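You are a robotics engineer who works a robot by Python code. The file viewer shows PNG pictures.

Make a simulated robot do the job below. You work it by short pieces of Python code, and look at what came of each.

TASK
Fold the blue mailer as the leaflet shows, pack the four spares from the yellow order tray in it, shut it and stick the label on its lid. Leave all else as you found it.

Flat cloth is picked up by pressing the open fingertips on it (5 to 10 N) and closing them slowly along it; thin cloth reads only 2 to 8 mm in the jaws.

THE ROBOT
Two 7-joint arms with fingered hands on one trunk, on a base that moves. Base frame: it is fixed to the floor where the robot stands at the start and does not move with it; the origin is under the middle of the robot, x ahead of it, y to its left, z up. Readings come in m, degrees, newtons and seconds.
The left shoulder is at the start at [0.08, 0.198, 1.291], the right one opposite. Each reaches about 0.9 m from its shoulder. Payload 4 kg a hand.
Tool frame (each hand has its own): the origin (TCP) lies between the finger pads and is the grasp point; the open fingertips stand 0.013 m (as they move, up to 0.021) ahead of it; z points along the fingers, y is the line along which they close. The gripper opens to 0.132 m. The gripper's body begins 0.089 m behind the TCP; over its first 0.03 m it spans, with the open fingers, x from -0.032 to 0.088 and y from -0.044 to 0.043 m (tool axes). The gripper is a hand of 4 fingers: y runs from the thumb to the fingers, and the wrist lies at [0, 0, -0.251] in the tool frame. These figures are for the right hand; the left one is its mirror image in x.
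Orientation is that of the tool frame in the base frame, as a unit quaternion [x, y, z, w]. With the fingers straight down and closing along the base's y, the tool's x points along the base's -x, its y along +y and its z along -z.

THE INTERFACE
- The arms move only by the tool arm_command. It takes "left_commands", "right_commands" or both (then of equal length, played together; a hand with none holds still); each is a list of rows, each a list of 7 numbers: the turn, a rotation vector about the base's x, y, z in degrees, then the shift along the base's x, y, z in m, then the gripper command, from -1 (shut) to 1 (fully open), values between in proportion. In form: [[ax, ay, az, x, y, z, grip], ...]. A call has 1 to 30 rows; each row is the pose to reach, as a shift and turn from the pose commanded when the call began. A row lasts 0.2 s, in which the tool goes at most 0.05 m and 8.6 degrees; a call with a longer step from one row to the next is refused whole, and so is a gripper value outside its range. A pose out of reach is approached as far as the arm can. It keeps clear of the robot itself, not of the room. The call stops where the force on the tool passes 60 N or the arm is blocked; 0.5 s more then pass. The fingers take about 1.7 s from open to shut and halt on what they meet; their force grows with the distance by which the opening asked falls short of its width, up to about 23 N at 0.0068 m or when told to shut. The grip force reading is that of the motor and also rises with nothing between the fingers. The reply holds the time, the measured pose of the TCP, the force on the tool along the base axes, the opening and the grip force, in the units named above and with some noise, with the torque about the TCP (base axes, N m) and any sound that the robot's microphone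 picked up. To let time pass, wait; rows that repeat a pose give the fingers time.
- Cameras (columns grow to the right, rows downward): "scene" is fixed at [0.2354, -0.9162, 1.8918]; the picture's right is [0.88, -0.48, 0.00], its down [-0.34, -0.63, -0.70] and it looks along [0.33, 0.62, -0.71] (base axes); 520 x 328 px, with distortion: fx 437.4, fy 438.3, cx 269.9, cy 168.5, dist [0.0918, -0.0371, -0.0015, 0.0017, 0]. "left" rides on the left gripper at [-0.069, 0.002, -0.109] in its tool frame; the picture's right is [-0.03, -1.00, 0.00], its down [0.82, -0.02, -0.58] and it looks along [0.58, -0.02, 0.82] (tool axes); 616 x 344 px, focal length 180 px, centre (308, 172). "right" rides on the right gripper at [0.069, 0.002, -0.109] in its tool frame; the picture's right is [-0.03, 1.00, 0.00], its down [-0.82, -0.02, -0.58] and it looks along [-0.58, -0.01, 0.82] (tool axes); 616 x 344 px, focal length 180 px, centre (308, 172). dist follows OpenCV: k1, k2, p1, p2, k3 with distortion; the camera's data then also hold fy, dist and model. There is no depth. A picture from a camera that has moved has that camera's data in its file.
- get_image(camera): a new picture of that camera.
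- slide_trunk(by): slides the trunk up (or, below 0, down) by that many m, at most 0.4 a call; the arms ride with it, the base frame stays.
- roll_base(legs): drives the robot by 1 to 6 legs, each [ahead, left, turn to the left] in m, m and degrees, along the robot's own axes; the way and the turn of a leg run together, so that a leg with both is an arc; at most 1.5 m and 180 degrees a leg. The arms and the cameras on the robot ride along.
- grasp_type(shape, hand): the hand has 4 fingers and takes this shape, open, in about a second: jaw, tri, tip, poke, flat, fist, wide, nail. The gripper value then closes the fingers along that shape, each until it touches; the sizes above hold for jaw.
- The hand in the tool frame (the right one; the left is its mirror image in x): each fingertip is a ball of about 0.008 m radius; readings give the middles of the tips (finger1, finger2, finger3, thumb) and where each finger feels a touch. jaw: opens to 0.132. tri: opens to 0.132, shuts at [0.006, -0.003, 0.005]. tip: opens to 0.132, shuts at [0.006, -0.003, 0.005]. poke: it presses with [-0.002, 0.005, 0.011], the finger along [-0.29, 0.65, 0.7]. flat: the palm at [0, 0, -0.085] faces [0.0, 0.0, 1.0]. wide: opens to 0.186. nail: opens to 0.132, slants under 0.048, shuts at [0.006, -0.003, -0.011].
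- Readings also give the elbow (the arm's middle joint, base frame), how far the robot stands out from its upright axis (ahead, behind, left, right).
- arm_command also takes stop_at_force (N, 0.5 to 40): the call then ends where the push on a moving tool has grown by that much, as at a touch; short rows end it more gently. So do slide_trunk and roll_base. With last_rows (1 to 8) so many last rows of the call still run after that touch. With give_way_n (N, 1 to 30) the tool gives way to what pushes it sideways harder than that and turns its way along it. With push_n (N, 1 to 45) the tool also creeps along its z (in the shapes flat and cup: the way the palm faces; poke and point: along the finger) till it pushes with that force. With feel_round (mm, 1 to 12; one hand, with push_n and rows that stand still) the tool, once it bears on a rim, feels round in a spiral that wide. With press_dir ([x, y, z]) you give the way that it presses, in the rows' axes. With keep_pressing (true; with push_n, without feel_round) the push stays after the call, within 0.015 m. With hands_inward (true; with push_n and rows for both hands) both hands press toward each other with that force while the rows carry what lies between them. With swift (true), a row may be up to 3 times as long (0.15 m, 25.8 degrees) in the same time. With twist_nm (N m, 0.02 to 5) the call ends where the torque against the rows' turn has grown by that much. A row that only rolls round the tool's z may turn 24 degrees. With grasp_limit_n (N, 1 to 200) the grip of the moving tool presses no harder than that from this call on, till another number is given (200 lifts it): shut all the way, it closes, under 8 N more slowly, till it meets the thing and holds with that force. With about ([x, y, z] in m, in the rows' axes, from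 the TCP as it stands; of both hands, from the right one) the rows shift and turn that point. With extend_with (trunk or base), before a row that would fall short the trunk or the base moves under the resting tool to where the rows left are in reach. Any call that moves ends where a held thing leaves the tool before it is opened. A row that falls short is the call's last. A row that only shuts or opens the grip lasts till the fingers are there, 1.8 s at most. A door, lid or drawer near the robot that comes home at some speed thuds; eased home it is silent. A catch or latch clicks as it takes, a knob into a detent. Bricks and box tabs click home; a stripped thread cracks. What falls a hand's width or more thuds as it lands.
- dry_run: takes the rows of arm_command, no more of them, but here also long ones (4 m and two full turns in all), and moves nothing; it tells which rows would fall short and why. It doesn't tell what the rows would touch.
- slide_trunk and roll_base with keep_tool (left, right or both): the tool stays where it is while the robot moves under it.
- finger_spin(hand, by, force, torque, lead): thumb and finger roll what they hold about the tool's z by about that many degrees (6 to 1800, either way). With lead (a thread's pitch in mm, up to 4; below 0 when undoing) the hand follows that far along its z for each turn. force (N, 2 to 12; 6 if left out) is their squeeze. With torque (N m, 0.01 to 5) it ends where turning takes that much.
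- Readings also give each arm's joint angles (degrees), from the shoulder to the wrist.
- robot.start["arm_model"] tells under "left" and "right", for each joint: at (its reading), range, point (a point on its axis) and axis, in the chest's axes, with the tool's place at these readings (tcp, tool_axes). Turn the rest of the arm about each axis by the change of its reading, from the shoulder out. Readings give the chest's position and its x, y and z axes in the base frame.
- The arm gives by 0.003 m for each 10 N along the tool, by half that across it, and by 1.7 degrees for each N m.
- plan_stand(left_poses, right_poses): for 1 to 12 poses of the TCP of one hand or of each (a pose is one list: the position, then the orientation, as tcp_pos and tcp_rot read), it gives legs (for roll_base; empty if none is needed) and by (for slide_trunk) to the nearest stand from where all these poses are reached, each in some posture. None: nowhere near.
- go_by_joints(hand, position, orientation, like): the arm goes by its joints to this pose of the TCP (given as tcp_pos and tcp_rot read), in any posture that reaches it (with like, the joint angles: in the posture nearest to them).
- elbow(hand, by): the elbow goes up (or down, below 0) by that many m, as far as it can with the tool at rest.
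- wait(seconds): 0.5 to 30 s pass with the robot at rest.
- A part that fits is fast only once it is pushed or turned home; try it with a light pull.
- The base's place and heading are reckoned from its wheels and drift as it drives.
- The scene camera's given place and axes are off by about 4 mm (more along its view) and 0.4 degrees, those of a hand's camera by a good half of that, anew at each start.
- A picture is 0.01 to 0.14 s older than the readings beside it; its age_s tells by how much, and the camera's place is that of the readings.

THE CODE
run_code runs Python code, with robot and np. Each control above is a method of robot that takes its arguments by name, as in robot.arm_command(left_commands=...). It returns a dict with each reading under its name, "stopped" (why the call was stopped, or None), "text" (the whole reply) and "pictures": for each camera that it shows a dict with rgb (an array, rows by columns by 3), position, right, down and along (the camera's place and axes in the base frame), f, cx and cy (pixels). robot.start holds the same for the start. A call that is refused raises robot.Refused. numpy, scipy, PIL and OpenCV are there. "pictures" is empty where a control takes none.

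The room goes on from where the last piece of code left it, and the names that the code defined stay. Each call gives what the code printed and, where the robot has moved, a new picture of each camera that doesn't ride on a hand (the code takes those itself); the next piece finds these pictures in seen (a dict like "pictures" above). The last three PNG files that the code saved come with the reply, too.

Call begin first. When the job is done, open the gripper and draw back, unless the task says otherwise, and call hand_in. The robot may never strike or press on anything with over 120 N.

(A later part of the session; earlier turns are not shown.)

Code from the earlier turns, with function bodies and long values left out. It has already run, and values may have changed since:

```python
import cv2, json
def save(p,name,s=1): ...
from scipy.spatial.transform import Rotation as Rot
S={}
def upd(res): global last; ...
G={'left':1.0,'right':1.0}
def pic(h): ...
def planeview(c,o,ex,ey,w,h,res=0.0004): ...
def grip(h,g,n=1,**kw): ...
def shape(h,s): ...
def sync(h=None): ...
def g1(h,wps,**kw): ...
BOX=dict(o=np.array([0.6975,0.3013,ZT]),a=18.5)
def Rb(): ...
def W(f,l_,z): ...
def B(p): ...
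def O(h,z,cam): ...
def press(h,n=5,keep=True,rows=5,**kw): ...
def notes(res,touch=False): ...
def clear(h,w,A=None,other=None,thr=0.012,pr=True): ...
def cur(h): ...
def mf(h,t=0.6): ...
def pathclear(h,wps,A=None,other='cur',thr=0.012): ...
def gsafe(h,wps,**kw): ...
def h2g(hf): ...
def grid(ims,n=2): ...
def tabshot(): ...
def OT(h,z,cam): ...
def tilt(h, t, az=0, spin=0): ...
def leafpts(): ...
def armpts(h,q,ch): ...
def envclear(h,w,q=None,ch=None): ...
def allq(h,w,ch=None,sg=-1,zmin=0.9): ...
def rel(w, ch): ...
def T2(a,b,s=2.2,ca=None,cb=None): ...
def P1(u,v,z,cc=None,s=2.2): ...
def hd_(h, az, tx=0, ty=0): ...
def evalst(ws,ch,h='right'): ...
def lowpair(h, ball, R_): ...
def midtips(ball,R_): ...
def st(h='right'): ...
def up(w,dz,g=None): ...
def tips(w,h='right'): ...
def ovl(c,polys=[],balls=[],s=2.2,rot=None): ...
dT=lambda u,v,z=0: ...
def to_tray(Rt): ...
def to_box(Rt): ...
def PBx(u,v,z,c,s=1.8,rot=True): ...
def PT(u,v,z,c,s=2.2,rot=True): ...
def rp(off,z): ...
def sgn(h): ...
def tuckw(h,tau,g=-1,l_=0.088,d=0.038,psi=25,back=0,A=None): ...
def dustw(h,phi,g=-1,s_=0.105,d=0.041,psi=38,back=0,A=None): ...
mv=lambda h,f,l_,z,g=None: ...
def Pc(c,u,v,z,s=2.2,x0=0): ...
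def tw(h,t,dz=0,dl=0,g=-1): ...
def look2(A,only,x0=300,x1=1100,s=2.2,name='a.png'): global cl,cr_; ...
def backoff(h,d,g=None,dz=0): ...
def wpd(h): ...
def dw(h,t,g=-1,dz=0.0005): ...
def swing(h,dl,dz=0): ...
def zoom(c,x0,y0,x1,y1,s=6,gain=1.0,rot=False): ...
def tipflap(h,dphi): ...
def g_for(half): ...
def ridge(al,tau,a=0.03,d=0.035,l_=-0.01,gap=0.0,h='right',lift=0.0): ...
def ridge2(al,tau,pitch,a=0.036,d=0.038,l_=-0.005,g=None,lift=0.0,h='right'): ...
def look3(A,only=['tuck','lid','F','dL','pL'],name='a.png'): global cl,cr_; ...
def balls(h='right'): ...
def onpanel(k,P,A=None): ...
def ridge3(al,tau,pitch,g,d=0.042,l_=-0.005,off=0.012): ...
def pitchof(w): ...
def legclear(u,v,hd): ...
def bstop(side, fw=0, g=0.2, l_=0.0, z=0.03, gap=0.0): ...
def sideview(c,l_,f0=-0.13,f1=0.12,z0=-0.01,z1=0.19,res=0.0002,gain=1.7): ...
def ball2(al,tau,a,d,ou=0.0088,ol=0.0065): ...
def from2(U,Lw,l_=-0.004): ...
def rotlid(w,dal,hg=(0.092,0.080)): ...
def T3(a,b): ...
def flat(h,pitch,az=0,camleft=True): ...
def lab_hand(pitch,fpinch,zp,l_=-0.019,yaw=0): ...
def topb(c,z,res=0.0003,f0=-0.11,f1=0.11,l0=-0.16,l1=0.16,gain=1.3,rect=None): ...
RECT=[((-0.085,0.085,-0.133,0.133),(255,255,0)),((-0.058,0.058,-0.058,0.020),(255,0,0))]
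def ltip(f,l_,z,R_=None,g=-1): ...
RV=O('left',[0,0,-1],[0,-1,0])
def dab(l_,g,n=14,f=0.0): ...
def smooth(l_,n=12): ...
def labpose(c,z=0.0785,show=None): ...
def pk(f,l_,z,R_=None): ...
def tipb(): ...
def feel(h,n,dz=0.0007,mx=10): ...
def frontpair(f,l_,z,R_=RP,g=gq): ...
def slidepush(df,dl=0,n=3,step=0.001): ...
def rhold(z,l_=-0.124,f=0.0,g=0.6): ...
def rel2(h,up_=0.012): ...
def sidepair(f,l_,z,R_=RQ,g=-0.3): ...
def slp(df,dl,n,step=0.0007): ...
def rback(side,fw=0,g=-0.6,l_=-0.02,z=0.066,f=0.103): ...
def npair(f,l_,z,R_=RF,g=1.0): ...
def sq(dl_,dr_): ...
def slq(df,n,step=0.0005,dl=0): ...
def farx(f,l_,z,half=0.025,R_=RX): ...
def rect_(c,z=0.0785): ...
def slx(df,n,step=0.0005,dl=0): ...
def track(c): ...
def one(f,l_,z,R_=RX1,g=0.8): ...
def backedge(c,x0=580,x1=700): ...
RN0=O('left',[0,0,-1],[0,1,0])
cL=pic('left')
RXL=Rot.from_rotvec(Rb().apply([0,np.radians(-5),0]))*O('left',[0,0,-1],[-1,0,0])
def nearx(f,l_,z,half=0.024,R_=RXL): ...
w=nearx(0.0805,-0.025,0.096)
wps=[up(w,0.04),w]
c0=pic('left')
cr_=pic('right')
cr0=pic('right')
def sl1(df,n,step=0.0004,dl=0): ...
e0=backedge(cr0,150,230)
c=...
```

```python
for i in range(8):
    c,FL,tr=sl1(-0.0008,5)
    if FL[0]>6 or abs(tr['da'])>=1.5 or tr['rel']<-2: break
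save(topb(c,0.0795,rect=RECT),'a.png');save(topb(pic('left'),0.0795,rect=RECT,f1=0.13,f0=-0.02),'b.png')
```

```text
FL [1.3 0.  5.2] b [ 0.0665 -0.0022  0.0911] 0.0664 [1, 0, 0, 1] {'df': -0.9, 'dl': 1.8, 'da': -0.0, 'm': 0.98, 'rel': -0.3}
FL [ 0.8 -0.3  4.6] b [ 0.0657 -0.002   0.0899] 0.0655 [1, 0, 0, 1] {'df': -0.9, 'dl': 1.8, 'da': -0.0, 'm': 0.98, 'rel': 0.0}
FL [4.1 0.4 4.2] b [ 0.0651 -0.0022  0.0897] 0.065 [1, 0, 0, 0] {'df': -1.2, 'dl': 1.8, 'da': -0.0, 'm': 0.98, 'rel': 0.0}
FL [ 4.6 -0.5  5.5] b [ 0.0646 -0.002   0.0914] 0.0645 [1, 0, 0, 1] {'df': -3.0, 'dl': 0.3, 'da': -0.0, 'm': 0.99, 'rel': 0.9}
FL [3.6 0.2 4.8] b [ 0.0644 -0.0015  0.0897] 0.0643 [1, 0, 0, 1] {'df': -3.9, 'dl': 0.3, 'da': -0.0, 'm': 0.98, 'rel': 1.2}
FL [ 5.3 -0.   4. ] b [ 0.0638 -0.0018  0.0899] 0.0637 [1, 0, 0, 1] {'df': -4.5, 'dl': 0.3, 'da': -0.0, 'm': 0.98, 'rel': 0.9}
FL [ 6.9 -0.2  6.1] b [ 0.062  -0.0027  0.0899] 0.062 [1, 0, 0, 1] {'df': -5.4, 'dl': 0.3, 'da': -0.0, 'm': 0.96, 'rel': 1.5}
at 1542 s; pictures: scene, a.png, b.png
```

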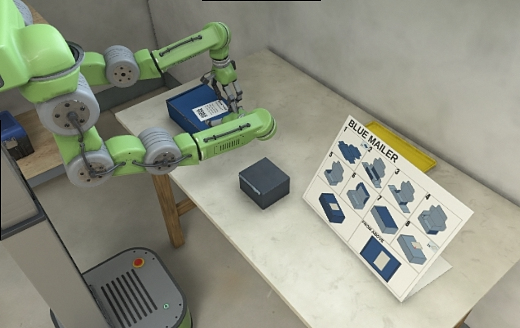

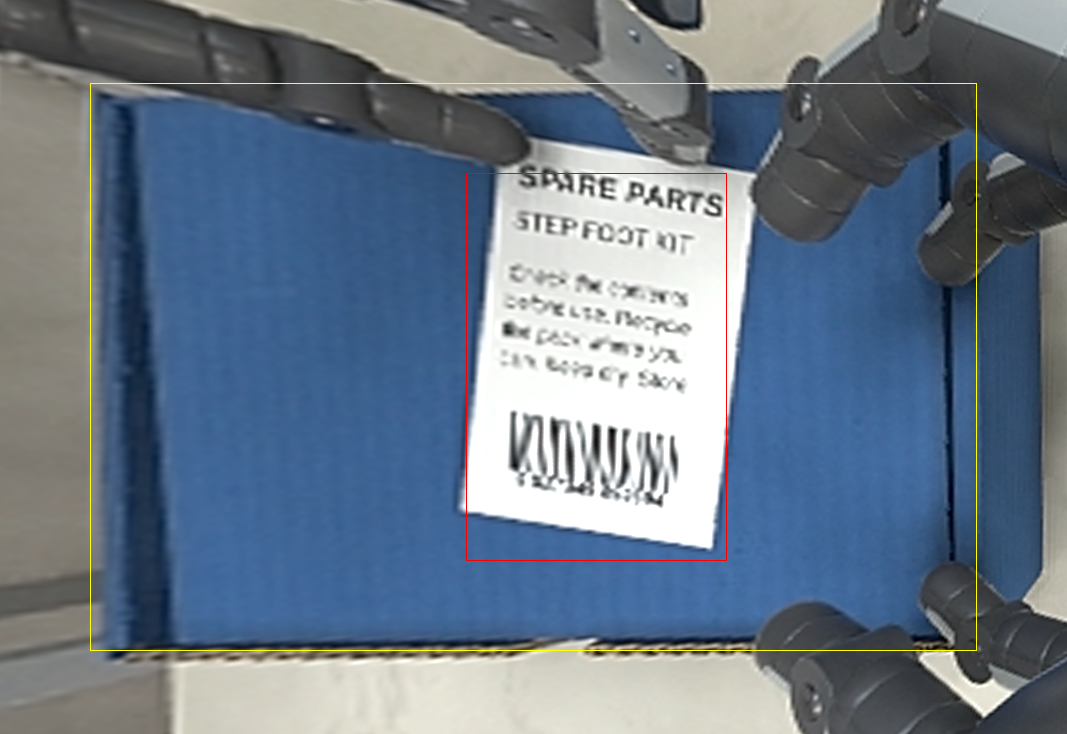

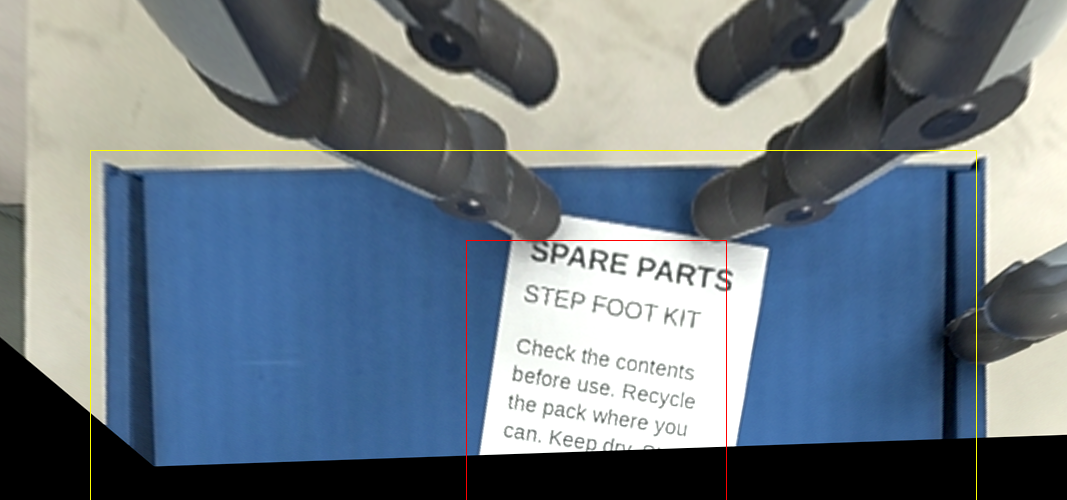

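```python
sl1(0.005,4,step=0.001)
rel2('left',0.025);rel2('right',0.025)
def rfront(side=45,fw=5,g=-0.85,l_=-0.025,z=0.063,f=-0.105):
    zz=np.array([np.tan(np.radians(fw)),np.tan(np.radians(side)),-1]);R_=O('right',zz,[-1,0,0])
    return (W(f,l_,z)-R_.apply([-0.018,0,0.005]),R_,g)
wq=rfront(f=-0.112);print(B(tips(wq)).round(3),clear('right',wq,None,cur('left'),thr=0.04),allq('right',wq,None,-1,0.9)[:2])
sync();wps=[mv('right',0,-0.02,0.03),(W(-0.11,-0.10,0.16),wq[1],-0.85),up(wq,0.06),wq];print(pathclear('right',wps,thr=0.02))
g1('right',wps[:3],step=0.025,astep=6);st('right')
sync('left');g1('left',[mv('left',-0.06,0.02,0.04)],step=0.02);upd(robot.wait(seconds=0.6))
cL=pic('left');save(topb(cL,0.079,rect=RECT,f0=-0.13),'b.png');print(labpose(cL))
```

```text
FL [-2.  -1.   6.6] b [ 0.0639 -0.0027  0.088 ] 0.0649 [1, 0, 0, 1] {'df': -3.9, 'dl': -0.3, 'da': -0.0, 'm': 0.98, 'rel': 0.6}
[[-0.112 -0.018  0.07 ]
 [-0.112 -0.032  0.056]
 [-0.148 -0.016  0.069]
 [-0.148 -0.031  0.054]] {'F': (18, 'fing'), 'eFR': (33, 'fing'), 'sR': (34, 'fing'), 'pR': (33, 'fing'), 'iR': (33, 'fing'), 'lid': (21, 'fing'), 'tuck': (20, 'fing'), 'dR': (37, 'fing')} (array([ -13.0828,  -19.9117,   39.6529,   88.2588,   79.6506, -112.2293,  -33.3451]), np.float64(46.088294256838196))
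{'other': ((38, 'fing', 'fing'), 0.0), 'F': ((18, 'fing'), 0.95)}
right T [ 0.1129 -0.2973  0.1273] F [ 0.1  0.1 -0.5] w 0.0101 gf 0.1 J [ -13  -30   63   80   82 -117  -28] {'h-leaf': 365, 'h-wall': 599, 'h-tab': 104, 'a-leaf': 375, 'a-wall': 605} {} chest 1.3364
{'f': 0.0064, 'l': -0.0249, 'w': 0.0773, 'h': 0.116, 'a': -8.9}
at 1554 s; pictures: scene, b.png
```

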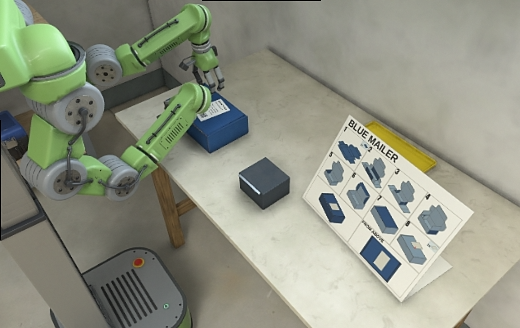

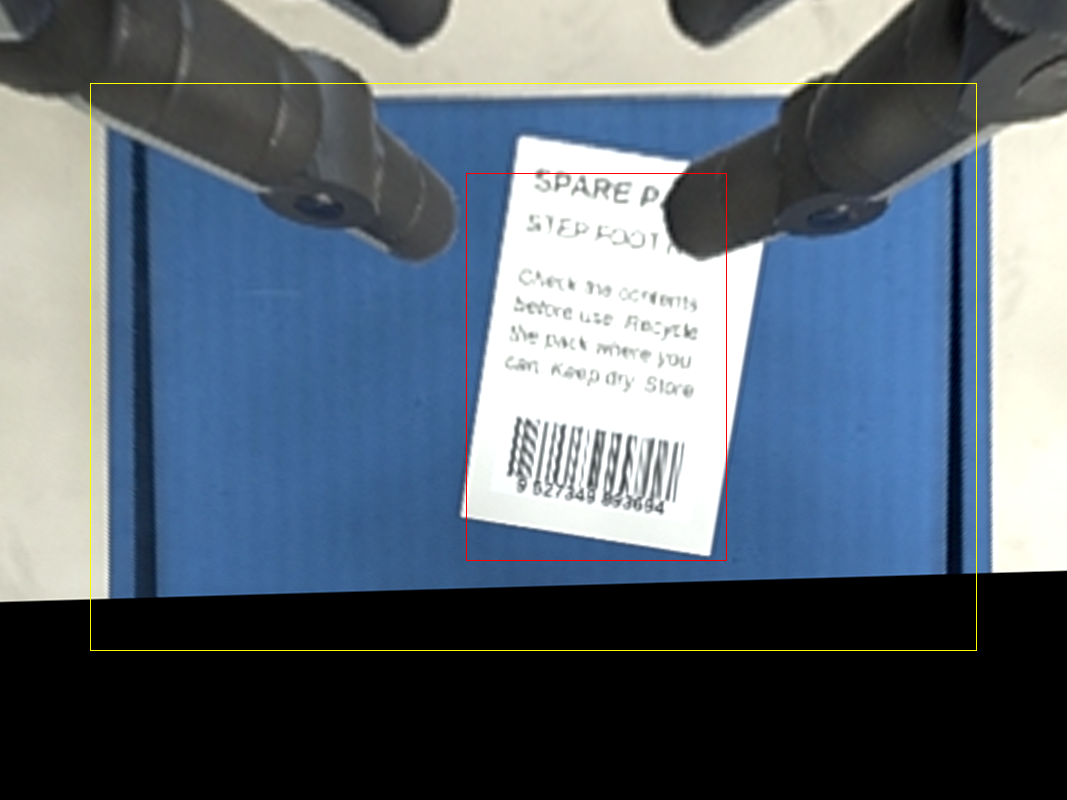

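```python
BOX['o']=W(-0.0035,-0.0045,0);BOX['a']+=0.3
g1('right',[rfront(f=-0.112),rfront(f=-0.0945)],step=0.012,stop_at_force=3);print(balls('right'),mf('right'))
RXL=Rot.from_rotvec(Rb().apply([np.radians(-0.9),0,0]))*Rot.from_rotvec(Rb().apply([0,np.radians(-5.5),0]))*O('left',[0,0,-1],[-1,0,0])
w=nearx(0.081,-0.0245,0.095,0.024,RXL);print(B(tips(w)).round(4),clear('left',w,None,cur('right')))
sync('left');g1('left',[up(w,0.02),w],step=0.015);upd(robot.wait(seconds=0.8));sync('left')
gsafe('left',[mv('left',0,0,-0.010)],step=0.001,stop_at_force=2);print(last.get('left_touch'))
press('left',9,keep=False,rows=6,press_dir=[0,0,-1]);print(balls('left'),last.get('left_touch'),mf('right'))
c0=pic('left');save(topb(c0,0.0795,rect=RECT,f1=0.13,f0=-0.02),'b.png');save(ovl(pic('right'),s=2),'a.png')
```

```text
[[-0.1301 -0.0106  0.0718]
 [-0.0943 -0.0123  0.073 ]
 [-0.0939 -0.031   0.0547]
 [-0.1305 -0.0288  0.0531]] [ 0.2 -0.6 -0.2]
[[ 0.081  -0.0485  0.0954]
 [ 0.081  -0.0005  0.0946]
 [ 0.1168 -0.0484  0.0988]
 [ 0.1168 -0.0004  0.0981]] {'Bk': (8, 'fing'), 'lid': (8, 'fing')}
  >> stopped in row 8 (left hand): the force on the tool changed by as much as was asked; the commanded pose now lies on the row's line, as far along as the tool got
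None
[[ 0.0809 -0.0501  0.0898]
 [ 0.1168 -0.0495  0.0922]
 [ 0.1165  0.0025  0.0918]
 [ 0.0795  0.002   0.0893]] [[-0.0234, 0.0257, 0.0135], None, None, [-0.0229, -0.0281, 0.0138]] [0.1 0.1 0. ]
at 1565 s; pictures: scene, b.png, a.png
```

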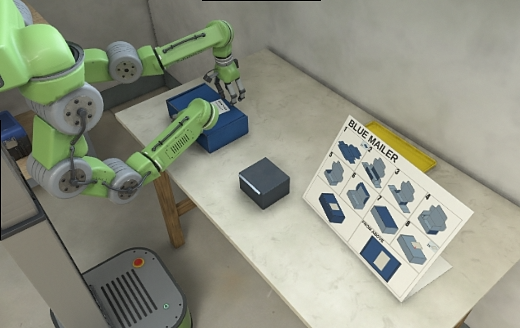

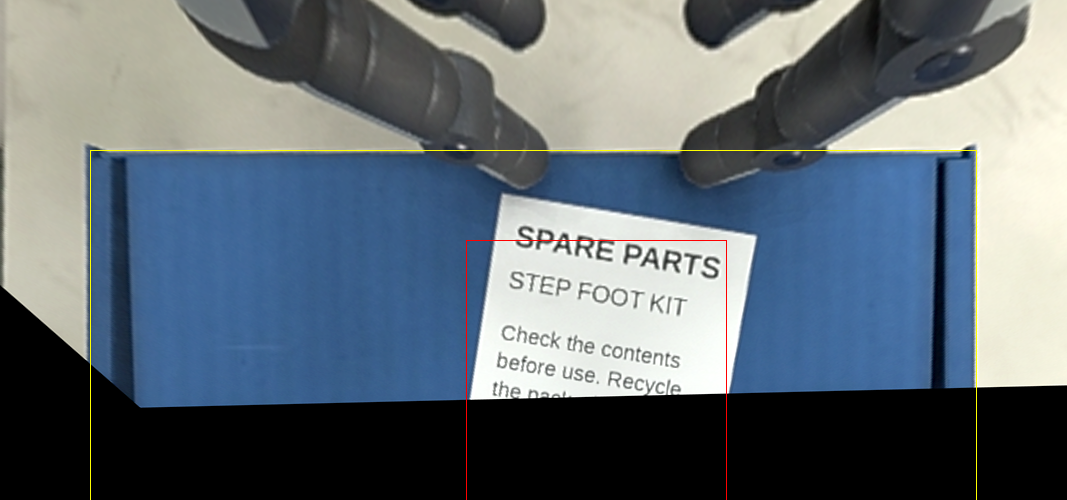

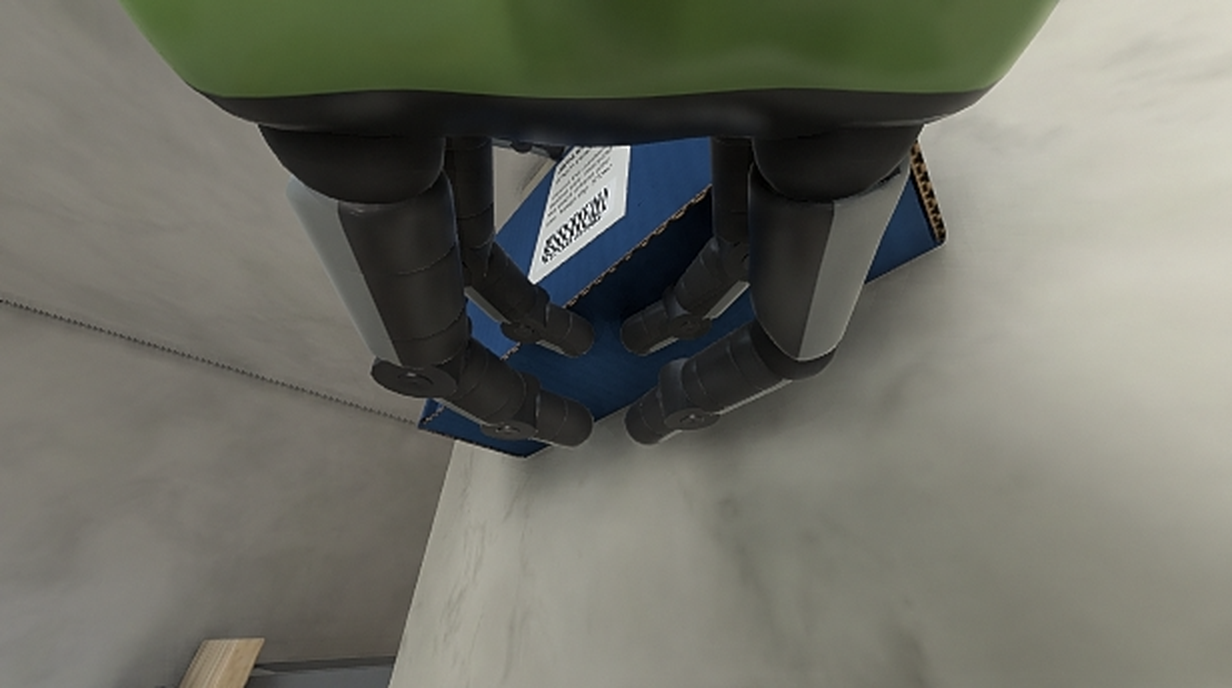

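```python
for i in range(6):
    g1('right',[mv('right',0.001,0,0)],step=0.001,check=False);F=mf('right',0.5);print(F,balls('right')[1,0].round(4))
    if F[0]<-1.5: break
def faredge(c):
    im=planeview(c,W(0.11,0.16,0.0795),Rb().apply([0,-1,0]),Rb().apply([-1,0,0]),0.32,0.12,0.0003).astype(float)
    bl=(im[:,:,2]-im[:,:,0]);out=[]
    for x in (300,575,655):
        col=bl[30:260,x-4:x+5].mean(1);i=np.argmax(col>25);j=i+3+np.argmax(im[30+i+3:290,x-4:x+5,0].mean(1)>120) if x>400 else i
        out.append(110-(30+j)*0.3)
    return dict(back=round(out[0],1),m1=round(out[0]-out[1],1),m2=round(out[0]-out[2],1),a=round(float(np.degrees(np.arctan2(out[2]-out[1],24))),1))
def sl2(df,n,step=0.0004,hold=0):
    N=max(1,int(abs(df)/step+0.5));d=Rb().apply([df,0,df*0.02])
    rows=[[0,0,0]+[float(x) for x in d*(i+1)/N]+[float(G['left'])] for i in range(N)];rows+=rows[-1:]*hold
    res=upd(robot.arm_command(left_commands=rows,push_n=n,press_dir=[0,0,-1]));notes(res)
    b=balls('left');t=last.get('left_touch');FL=Rb().inv().apply(S['left_force']).round(1);FR=Rb().inv().apply(S['right_force']).round(1)
    c=pic('left');fe=faredge(c)
    print('FL',FL,'FR',FR,'b',b[3].round(4),b[0,0].round(4),t and [int(x is not None) for x in t],{k:float(v) for k,v in fe.items()},last.get('heard'))
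    return c,FL,fe
print(faredge(pic('left')))
for i in range(14):
    c,FL,fe=sl2(-0.0008,9)
    if FL[0]>7 or fe['m1']>19: break
save(topb(c,0.0795,rect=RECT,f1=0.13,f0=-0.02),'b.png')
```

```text
[-0.1  0.4 -0.1] -0.0943
[-0.8 -0.  -0.1] -0.0926
[-2.4 -0.3  0.7] -0.0915
{'back': np.float64(84.5), 'm1': np.float64(15.9), 'm2': np.float64(19.8), 'a': -9.2}
FL [ 0.9 -0.8  9.2] FR [-1.6  0.4  0.3] b [0.0799 0.0025 0.0888] 0.0802 [1, 0, 0, 1] {'back': 85.1, 'm1': 15.9, 'm2': 19.8, 'a': -9.2} None
FL [ 1.2 -0.5  8.1] FR [-1.8 -0.3  0.9] b [0.0797 0.0024 0.0889] 0.08 [0, 0, 0, 1] {'back': 85.1, 'm1': 15.9, 'm2': 19.8, 'a': -9.2} None
FL [2.9 1.2 7.6] FR [-1.7 -0.5  0.9] b [0.0777 0.0011 0.0905] 0.0777 [0, 0, 0, 1] {'back': 84.2, 'm1': 15.6, 'm2': 19.5, 'a': -9.2} None
FL [ 3.1 -0.5  8.6] FR [-2.   0.7  0.2] b [0.0774 0.0016 0.0899] 0.0774 [1, 0, 0, 1] {'back': 85.4, 'm1': 15.9, 'm2': 20.1, 'a': -9.9} None
FL [ 2.5 -0.1 10.1] FR [-1.9 -0.   0.5] b [0.0748 0.0009 0.0896] 0.0761 [1, 0, 0, 1] {'back': 84.5, 'm1': 15.6, 'm2': 19.5, 'a': -9.2} None
FL [3.  0.4 9.4] FR [-2.1  0.2 -0.4] b [0.0755 0.0016 0.0895] 0.0758 [0, 0, 0, 1] {'back': 84.5, 'm1': 15.6, 'm2': 19.5, 'a': -9.2} None
FL [3.7 1.5 9.5] FR [-2.3 -1.1 -0.6] b [0.0744 0.0028 0.0889] 0.0746 [0, 0, 0, 1] {'back': 84.5, 'm1': 15.6, 'm2': 19.5, 'a': -9.2} None
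FL [5.4 0.5 7.6] FR [-1.8 -0.5  0.7] b [0.074  0.0025 0.0893] 0.0741 [0, 0, 0, 1] {'back': 84.5, 'm1': 15.6, 'm2': 19.5, 'a': -9.2} None
FL [ 6.5 -0.2  7. ] FR [-3.6 -0.3  0.5] b [0.0739 0.0029 0.0892] 0.0745 [0, 0, 0, 1] {'back': 84.8, 'm1': 15.6, 'm2': 19.8, 'a': -9.9} None
FL [9.7 0.7 9.8] FR [-4.2 -2.   0.2] b [0.0737 0.0012 0.0887] 0.0743 [0, 0, 0, 1] {'back': 83.3, 'm1': 15.9, 'm2': 19.8, 'a': -9.2} None
at 1577 s; pictures: scene, b.png
```

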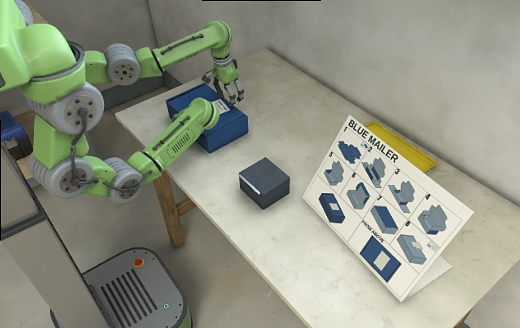

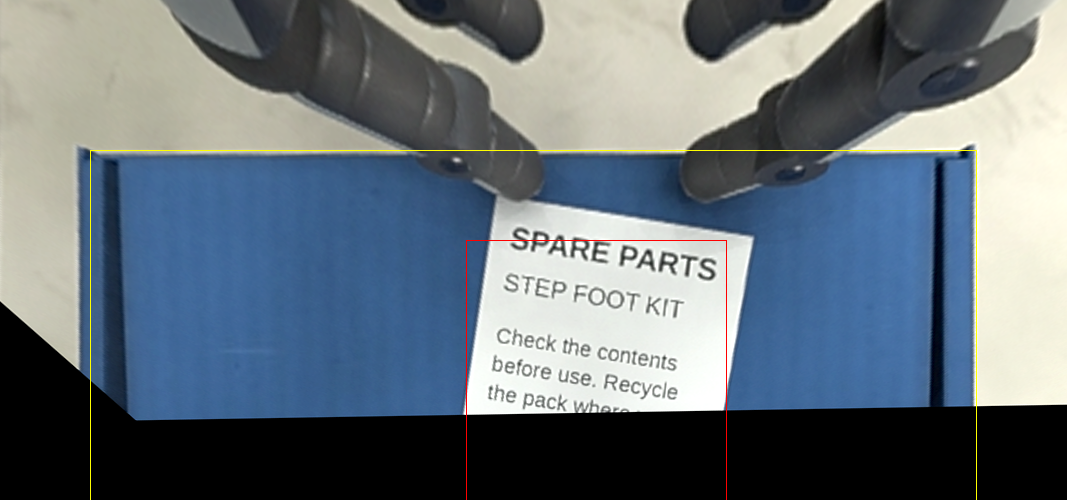

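```python
c,FL,fe=sl2(-0.012,10.5,step=0.003,hold=3)
save(topb(c,0.0795,rect=RECT,f1=0.13,f0=-0.05),'b.png');save(ovl(pic('right'),s=2),'a.png')
```

```text
FL [ 1.5  0.4 10.2] FR [-6.3 -1.3  1.6] b [0.0588 0.0021 0.0875] 0.0602 [1, 0, 0, 1] {'back': 80.9, 'm1': 27.3, 'm2': 29.7, 'a': -5.7} None
at 1579 s; pictures: scene, b.png, a.png
```

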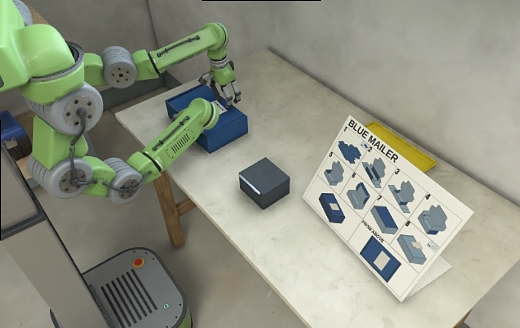

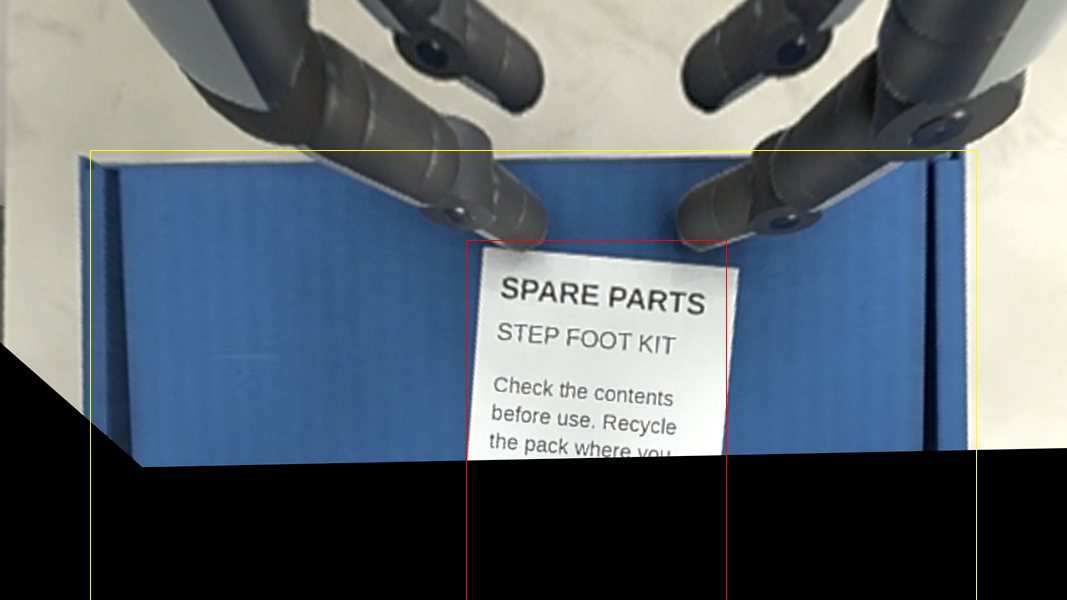

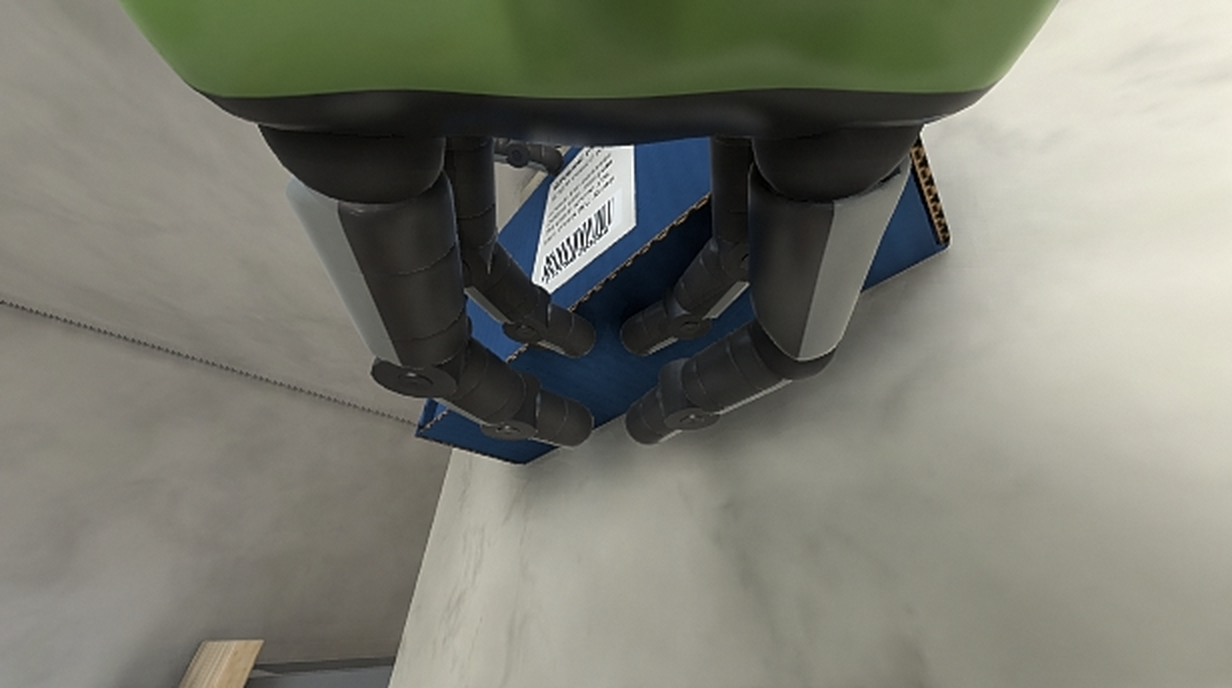

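```python
for i in range(4):
    c,FL,fe=sl2(-0.0008,9,hold=1)
    if FL[0]>6: break
save(topb(c,0.0795,rect=RECT,f1=0.13,f0=-0.05),'b.png')
```

```text
FL [ 0.3  1.2 10.2] FR [-3.5 -0.3  0.5] b [0.0603 0.0019 0.087 ] 0.0598 [0, 0, 0, 1] {'back': 80.9, 'm1': 27.0, 'm2': 29.1, 'a': -5.0} None
FL [ 3.3 -0.4  8.2] FR [-4.6 -1.2  1. ] b [0.0605 0.0015 0.0888] 0.0599 [1, 0, 0, 1] {'back': 83.6, 'm1': 29.7, 'm2': 31.5, 'a': -4.3} None
FL [3.4 0.6 9.3] FR [-3.8 -0.4 -0.4] b [0.057  0.0012 0.0877] 0.0581 [1, 0, 0, 1] {'back': 83.9, 'm1': 30.6, 'm2': 32.4, 'a': -4.3} None
FL [2.9 0.9 9.8] FR [-4.2 -0.8  0.1] b [0.0577 0.001  0.0879] 0.0573 [0, 0, 0, 1] {'back': 82.7, 'm1': 30.6, 'm2': 32.4, 'a': -4.3} None
at 1583 s; pictures: scene, b.png
```

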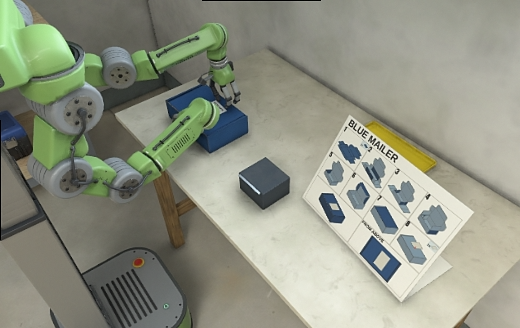

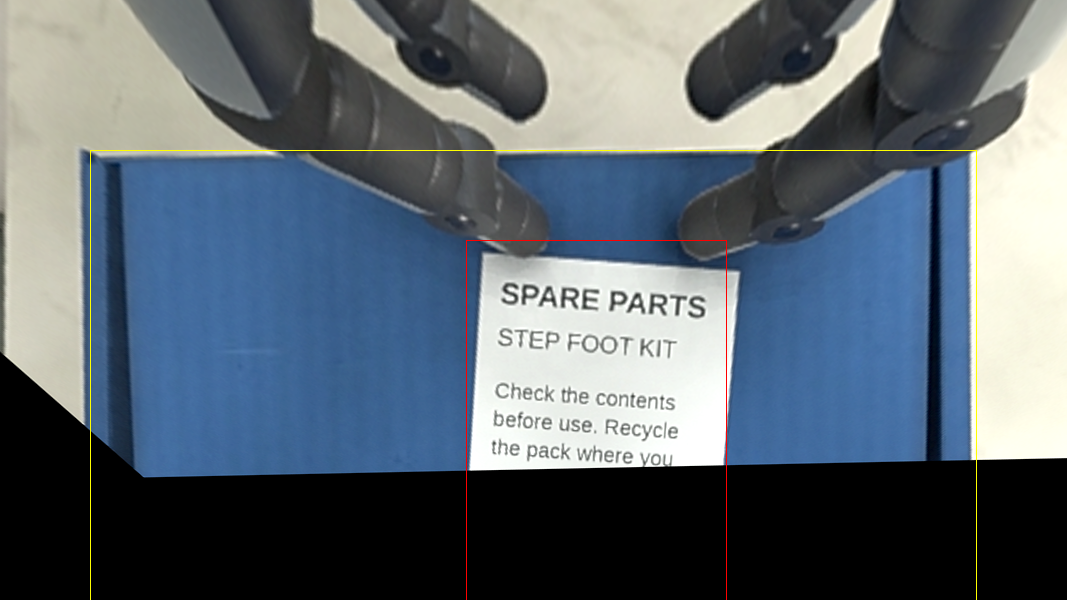

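```python
g1('right',[mv('right',-0.004,0,0),mv('right',-0.015,0,0)],step=0.003,check=False);sync('right')
sl2(0.004,6,step=0.001)
rel2('left',0.02);sync()
g1('right',[mv('right',-0.005,-0.02,0.07),mv('right',0.0,-0.13,0.10)],step=0.025)
g1('left',[(W(0.0,-0.045,0.165),RV,1.0)],step=0.02,astep=6);upd(robot.wait(seconds=1))
cL=pic('left');save(topb(cL,0.0785,rect=RECT),'b.png');print(labpose(cL))
def rect_fit(c):
    # lid and label edges in the lid's own sloping plane
    res=0.0003;sl=0.02
    o=W(0.11,0.16,0.0785+0.11*sl);dn=Rb().apply([-1,0,-sl]);dn/=np.linalg.norm(dn)
    return planeview(c,o,Rb().apply([0,-1,0]),dn,0.32,0.22,res)
save(rect_fit(cL),'a.png')
```

```text
FL [-1.3  0.7  5.9] FR [-0.  -0.6 -0.3] b [0.0572 0.0004 0.0885] 0.0578 [0, 0, 0, 1] {'back': 83.6, 'm1': 30.6, 'm2': 32.4, 'a': -4.3} None
{'f': -0.0043, 'l': -0.0197, 'w': 0.0773, 'h': 0.1151, 'a': -3.6}
at 1593 s; pictures: scene, b.png, a.png
```

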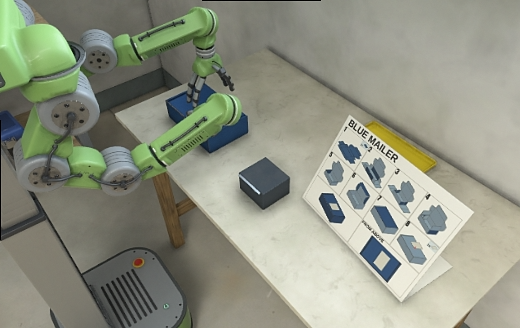

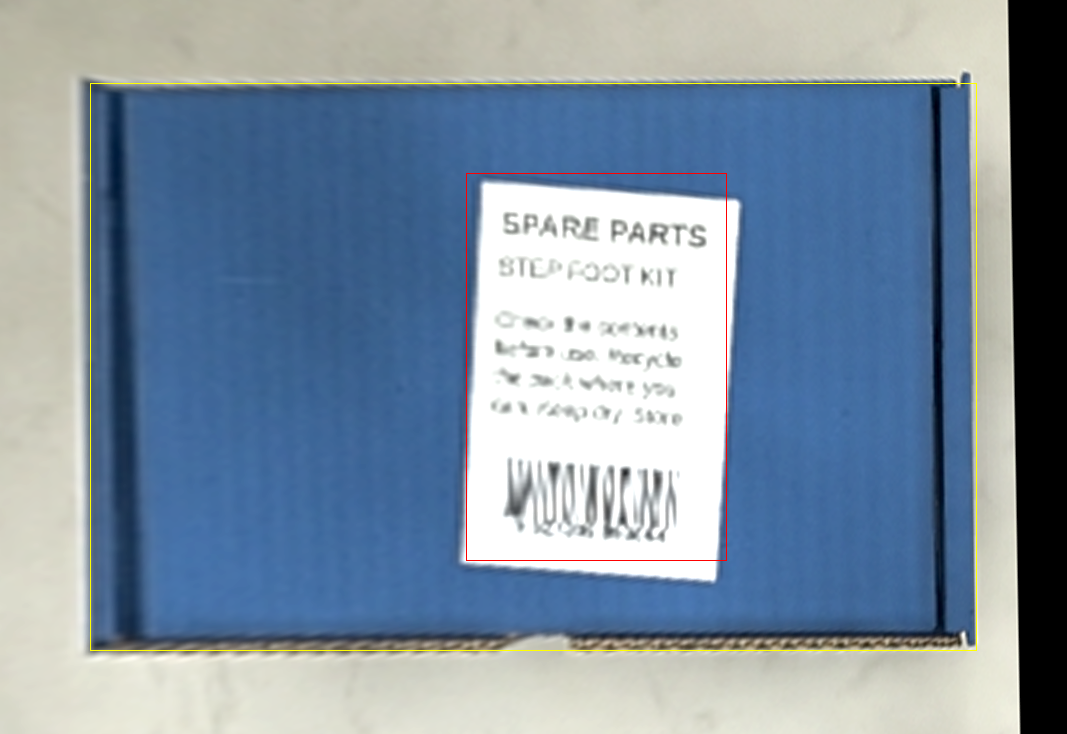

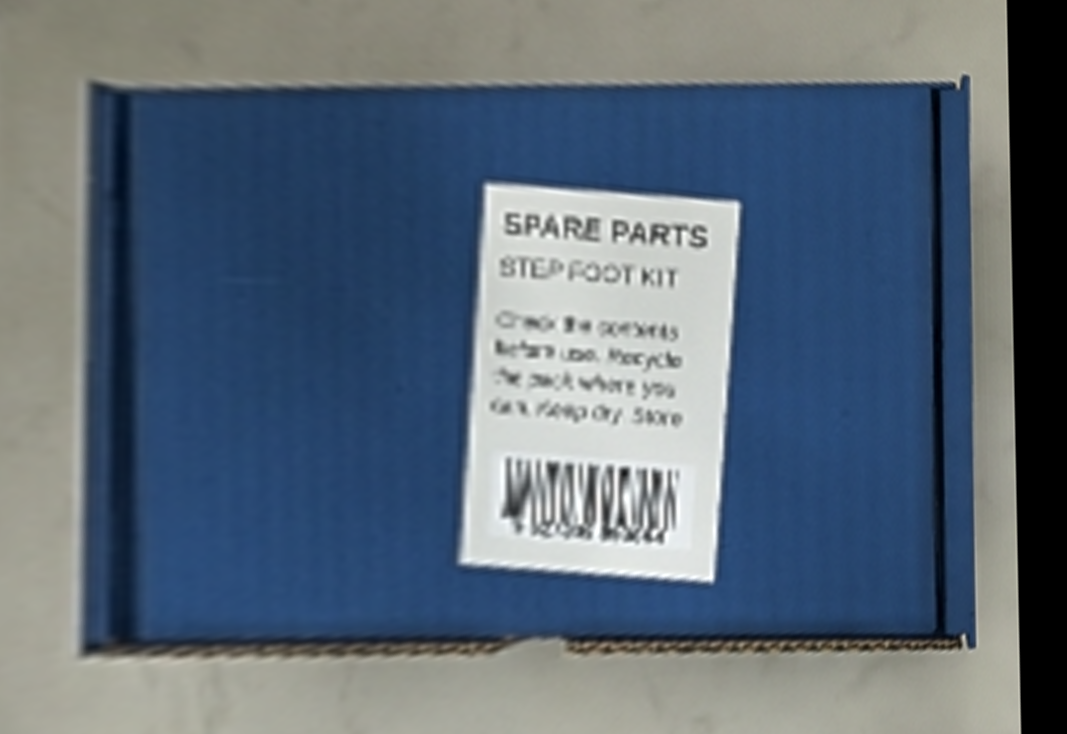

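```python
BOX['o']=W(0.0,0.002,0);BOX['a']+=0.4
RQ2=Rot.from_rotvec(Rb().apply([np.radians(-5.5),0,0]))*Rot.from_rotvec(Rb().apply([0,np.radians(2.5),0]))*O('left',[0,0,-1],[0,-1,0])
w=one(0.042,-0.074,0.095,RQ2,-0.4);print(B(tips(w)).round(4),clear('left',w,None,cur('right')),allq('left',w)[:2])
sync('left');g1('left',[up(w,0.025),w],step=0.015,astep=4);upd(robot.wait(seconds=0.8));sync('left')
gsafe('left',[mv('left',0,0,-0.011)],step=0.001,stop_at_force=1.5)
press('left',3,keep=False,rows=5,press_dir=[0,0,-1]);print(balls('left'),last.get('left_touch'))
c0=pic('left');save(topb(c0,0.0785,rect=RECT),'b.png');print(labpose(c0))
```

```text
[[ 0.042  -0.1098  0.0985]
 [-0.01   -0.1096  0.1007]
 [ 0.042  -0.074   0.095 ]
 [-0.01   -0.0738  0.0973]] {'lid': (9, 'fing')} (array([ -20.0593,   16.84  ,   53.5821,   35.5779,   56.3173, -134.4433,   74.6921]), np.float64(29.5566953329903))
  >> stopped in row 9 (left hand): the force on the tool changed by as much as was asked; the commanded pose now lies on the row's line, as far along as the tool got
[[ 0.043  -0.1086  0.0913]
 [ 0.0427 -0.0737  0.0882]
 [-0.0109 -0.0725  0.09  ]
 [-0.0118 -0.1082  0.0933]] [None, [0.0233, 0.0256, 0.0136], None, None]
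{'f': -0.003, 'l': -0.0202, 'w': 0.0782, 'h': 0.1154, 'a': -2.6}
at 1599 s; pictures: scene, b.png
```

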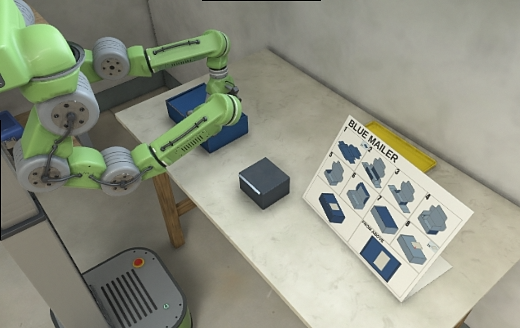

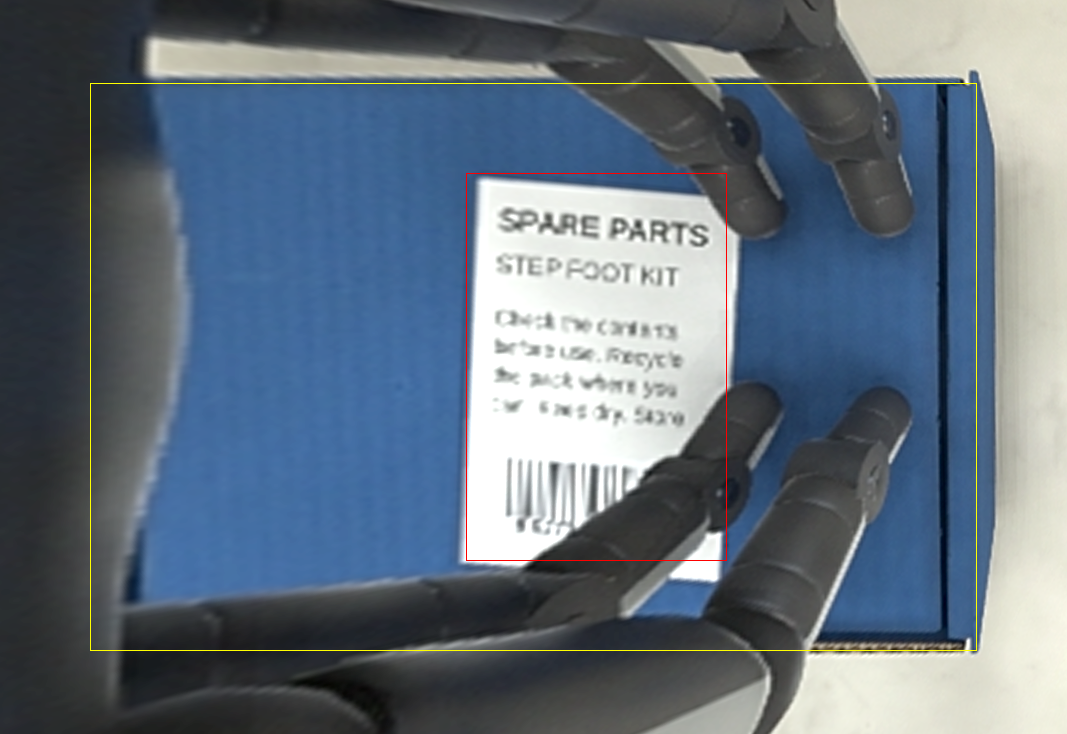

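```python
def edgefit(c,xl=(490,670),xb=(200,540)):
    im=planeview(c,W(0.11,0.16,0.0795),Rb().apply([0,-1,0]),Rb().apply([-1,0,0]),0.32,0.12,0.0003).astype(float)
    R_=cv2.GaussianBlur(im[:,:,0],(0,0),1.5)
    def ed(xs,y0,y1,sg):
        ys=[]
        for x in xs:
            d=sg*np.gradient(R_[y0:y1,x]);i=int(np.argmax(d));a,b=max(i-3,0),i+4;w_=np.clip(d[a:b],0,None)
            ys.append(y0+(w_*np.arange(a,a+len(w_))).sum()/w_.sum())
        return np.polyfit(xs,ys,1)
    pb=ed(np.arange(*xb,4),62,110,-1);pl=ed(np.arange(*xl,3),130,203,1)
    return dict(ang=round(float(-np.degrees(np.arctan(pl[0])-np.arctan(pb[0]))),1),margin=round(float(np.polyval(pl,596)-np.polyval(pb,596))*0.3,1))
print(edgefit(c0))
def sl3(df,dl,n,step=0.0005,**kw):
    N=max(1,int(max(abs(df),abs(dl))/step+0.5));d=Rb().apply([df,dl,df*0.02])
    rows=[[0,0,0]+[float(x) for x in d*(i+1)/N]+[float(G['left'])] for i in range(N)]
    res=upd(robot.arm_command(left_commands=rows,push_n=n,press_dir=[0,0,-1]));notes(res)
    b=balls('left');t=last.get('left_touch');FL=Rb().inv().apply(S['left_force']).round(1)
    c=pic('left');fe=edgefit(c,**kw)
    print('FL',FL,'b',b[b[:,2].argmin()].round(4),t and [int(x is not None) for x in t],fe)
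    return c,FL,fe
for i in range(12):
    c,FL,fe=sl3(0,0.0012,3)
    if FL[1]<-3 or fe['ang']>-1.6: break
save(topb(c,0.0785,rect=RECT),'b.png')
```

```text
{'ang': -4.6, 'margin': 32.5}
FL [-0.2 -2.1  3.7] b [ 0.0425 -0.0724  0.0881] [0, 1, 0, 0] {'ang': -4.5, 'margin': 32.3}
FL [-0.2 -1.7  3.2] b [ 0.0439 -0.0718  0.0886] [0, 1, 0, 0] {'ang': -4.7, 'margin': 32.1}
FL [-1.1 -2.   3.4] b [ 0.0444 -0.0713  0.0897] [0, 1, 0, 0] {'ang': -4.7, 'margin': 32.6}
FL [-1.1 -1.7  3.9] b [ 0.0443 -0.069   0.088 ] [0, 1, 0, 0] {'ang': -4.4, 'margin': 32.0}
FL [-0.4 -1.6  3.1] b [ 0.0453 -0.0688  0.0897] [0, 1, 0, 0] {'ang': -4.8, 'margin': 32.2}
FL [ 0.  -1.7  4.1] b [ 0.0451 -0.0687  0.0869] [0, 1, 0, 0] {'ang': -4.1, 'margin': 32.3}
FL [-0.1 -1.6  3.4] b [ 0.0449 -0.0652  0.09  ] [0, 1, 0, 0] {'ang': -3.7, 'margin': 32.2}
FL [0.8 0.1 0.9] b [ 0.0435 -0.0631  0.0875] [0, 1, 0, 0] {'ang': -2.9, 'margin': 33.0}
FL [ 0.4 -1.3  3.1] b [ 0.0434 -0.0627  0.0877] [0, 1, 0, 0] {'ang': -2.8, 'margin': 32.9}
FL [-0.9 -1.8  3.9] b [ 0.0434 -0.0629  0.0886] [0, 1, 0, 0] {'ang': -2.4, 'margin': 32.8}
FL [-0.1 -1.1  1.6] b [ 0.0445 -0.059   0.0891] [0, 1, 0, 0] {'ang': -1.7, 'margin': 33.0}
FL [-1.5 -1.1  3.3] b [ 0.0443 -0.0592  0.0882] [0, 1, 0, 0] {'ang': -2.9, 'margin': 34.6}
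at 1607 s; pictures: scene, b.png
```

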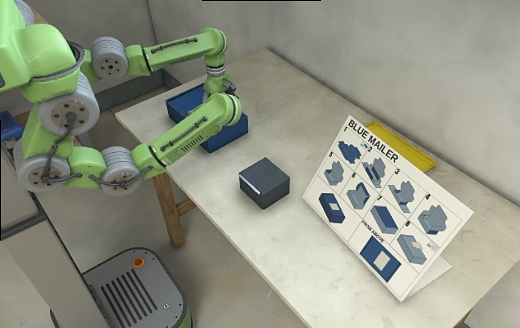

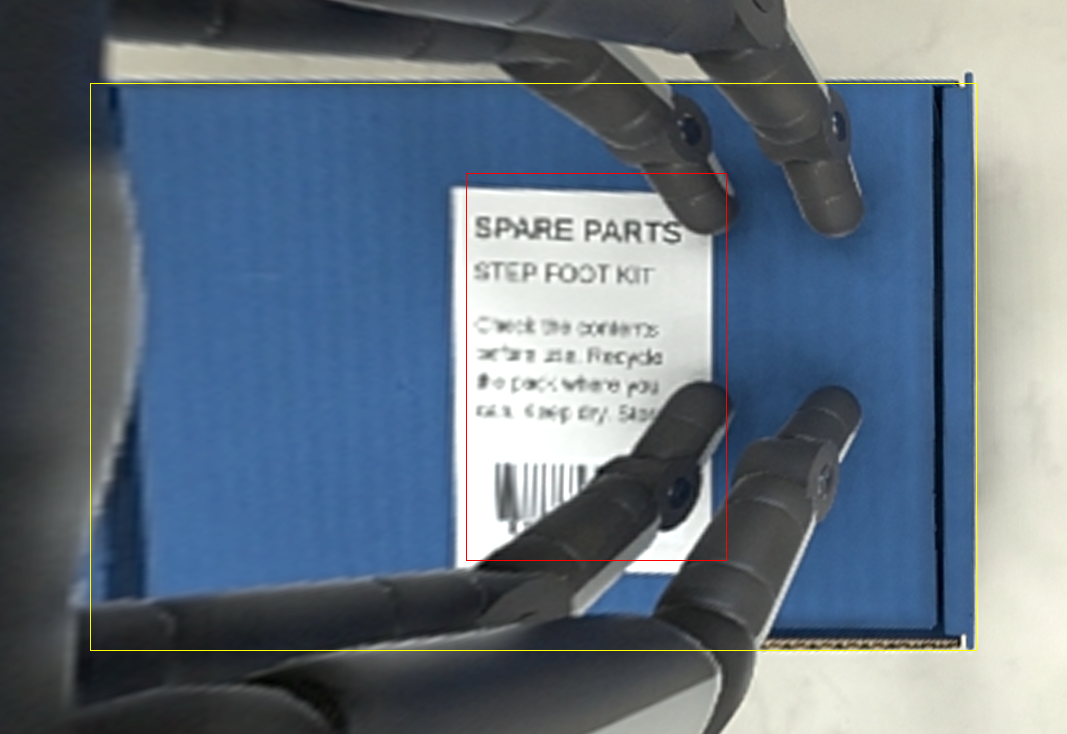

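```python
sl3(0,-0.004,2.5,step=0.001)
rel2('left',0.02);sync()
RX2=Rot.from_rotvec(Rb().apply([np.radians(2.5),0,0]))*Rot.from_rotvec(Rb().apply([0,np.radians(4.5),0]))*O('left',[0,0,-1],[-1,0,0])
w=one(-0.0725,-0.036,0.094,RX2,-0.4);print(B(tips(w)).round(4),clear('left',w,None,cur('right')),allq('left',w)[:2])
g1('right',[mv('right',0.03,-0.10,0.02)],step=0.025)
wps=[up(w,0.035),w];print(pathclear('left',wps))
g1('left',wps,step=0.015,astep=6);upd(robot.wait(seconds=0.8));sync('left')
c0=pic('left');save(topb(c0,0.0775,rect=RECT),'b.png');print(balls('left'))
```

```text
FL [-0.2  0.2  2.2] b [ 0.0448 -0.0621  0.0888] [0, 1, 0, 0] {'ang': -1.0, 'margin': 33.0}
[[-0.1084 -0.0361  0.0968]
 [-0.1084  0.0158  0.0991]
 [-0.0725 -0.036   0.094 ]
 [-0.0725  0.016   0.0963]] {'F': (10, 'fing'), 'lid': (10, 'fing'), 'tuck': (12, 'fing')} (array([ -19.1715,  -18.9232,   84.7131,   42.2101,   60.109 , -148.7821,   -7.125 ]), np.float64(10.286899220231888))
{'F': ((10, 'fing'), 1.0), 'lid': ((10, 'fing'), 1.0), 'tuck': ((12, 'fing'), 1.0)}
[[-0.1076 -0.0383  0.0972]
 [-0.072  -0.0397  0.0947]
 [-0.0712  0.0154  0.0969]
 [-0.1069  0.0164  0.0994]]
at 1617 s; pictures: scene, b.png
```

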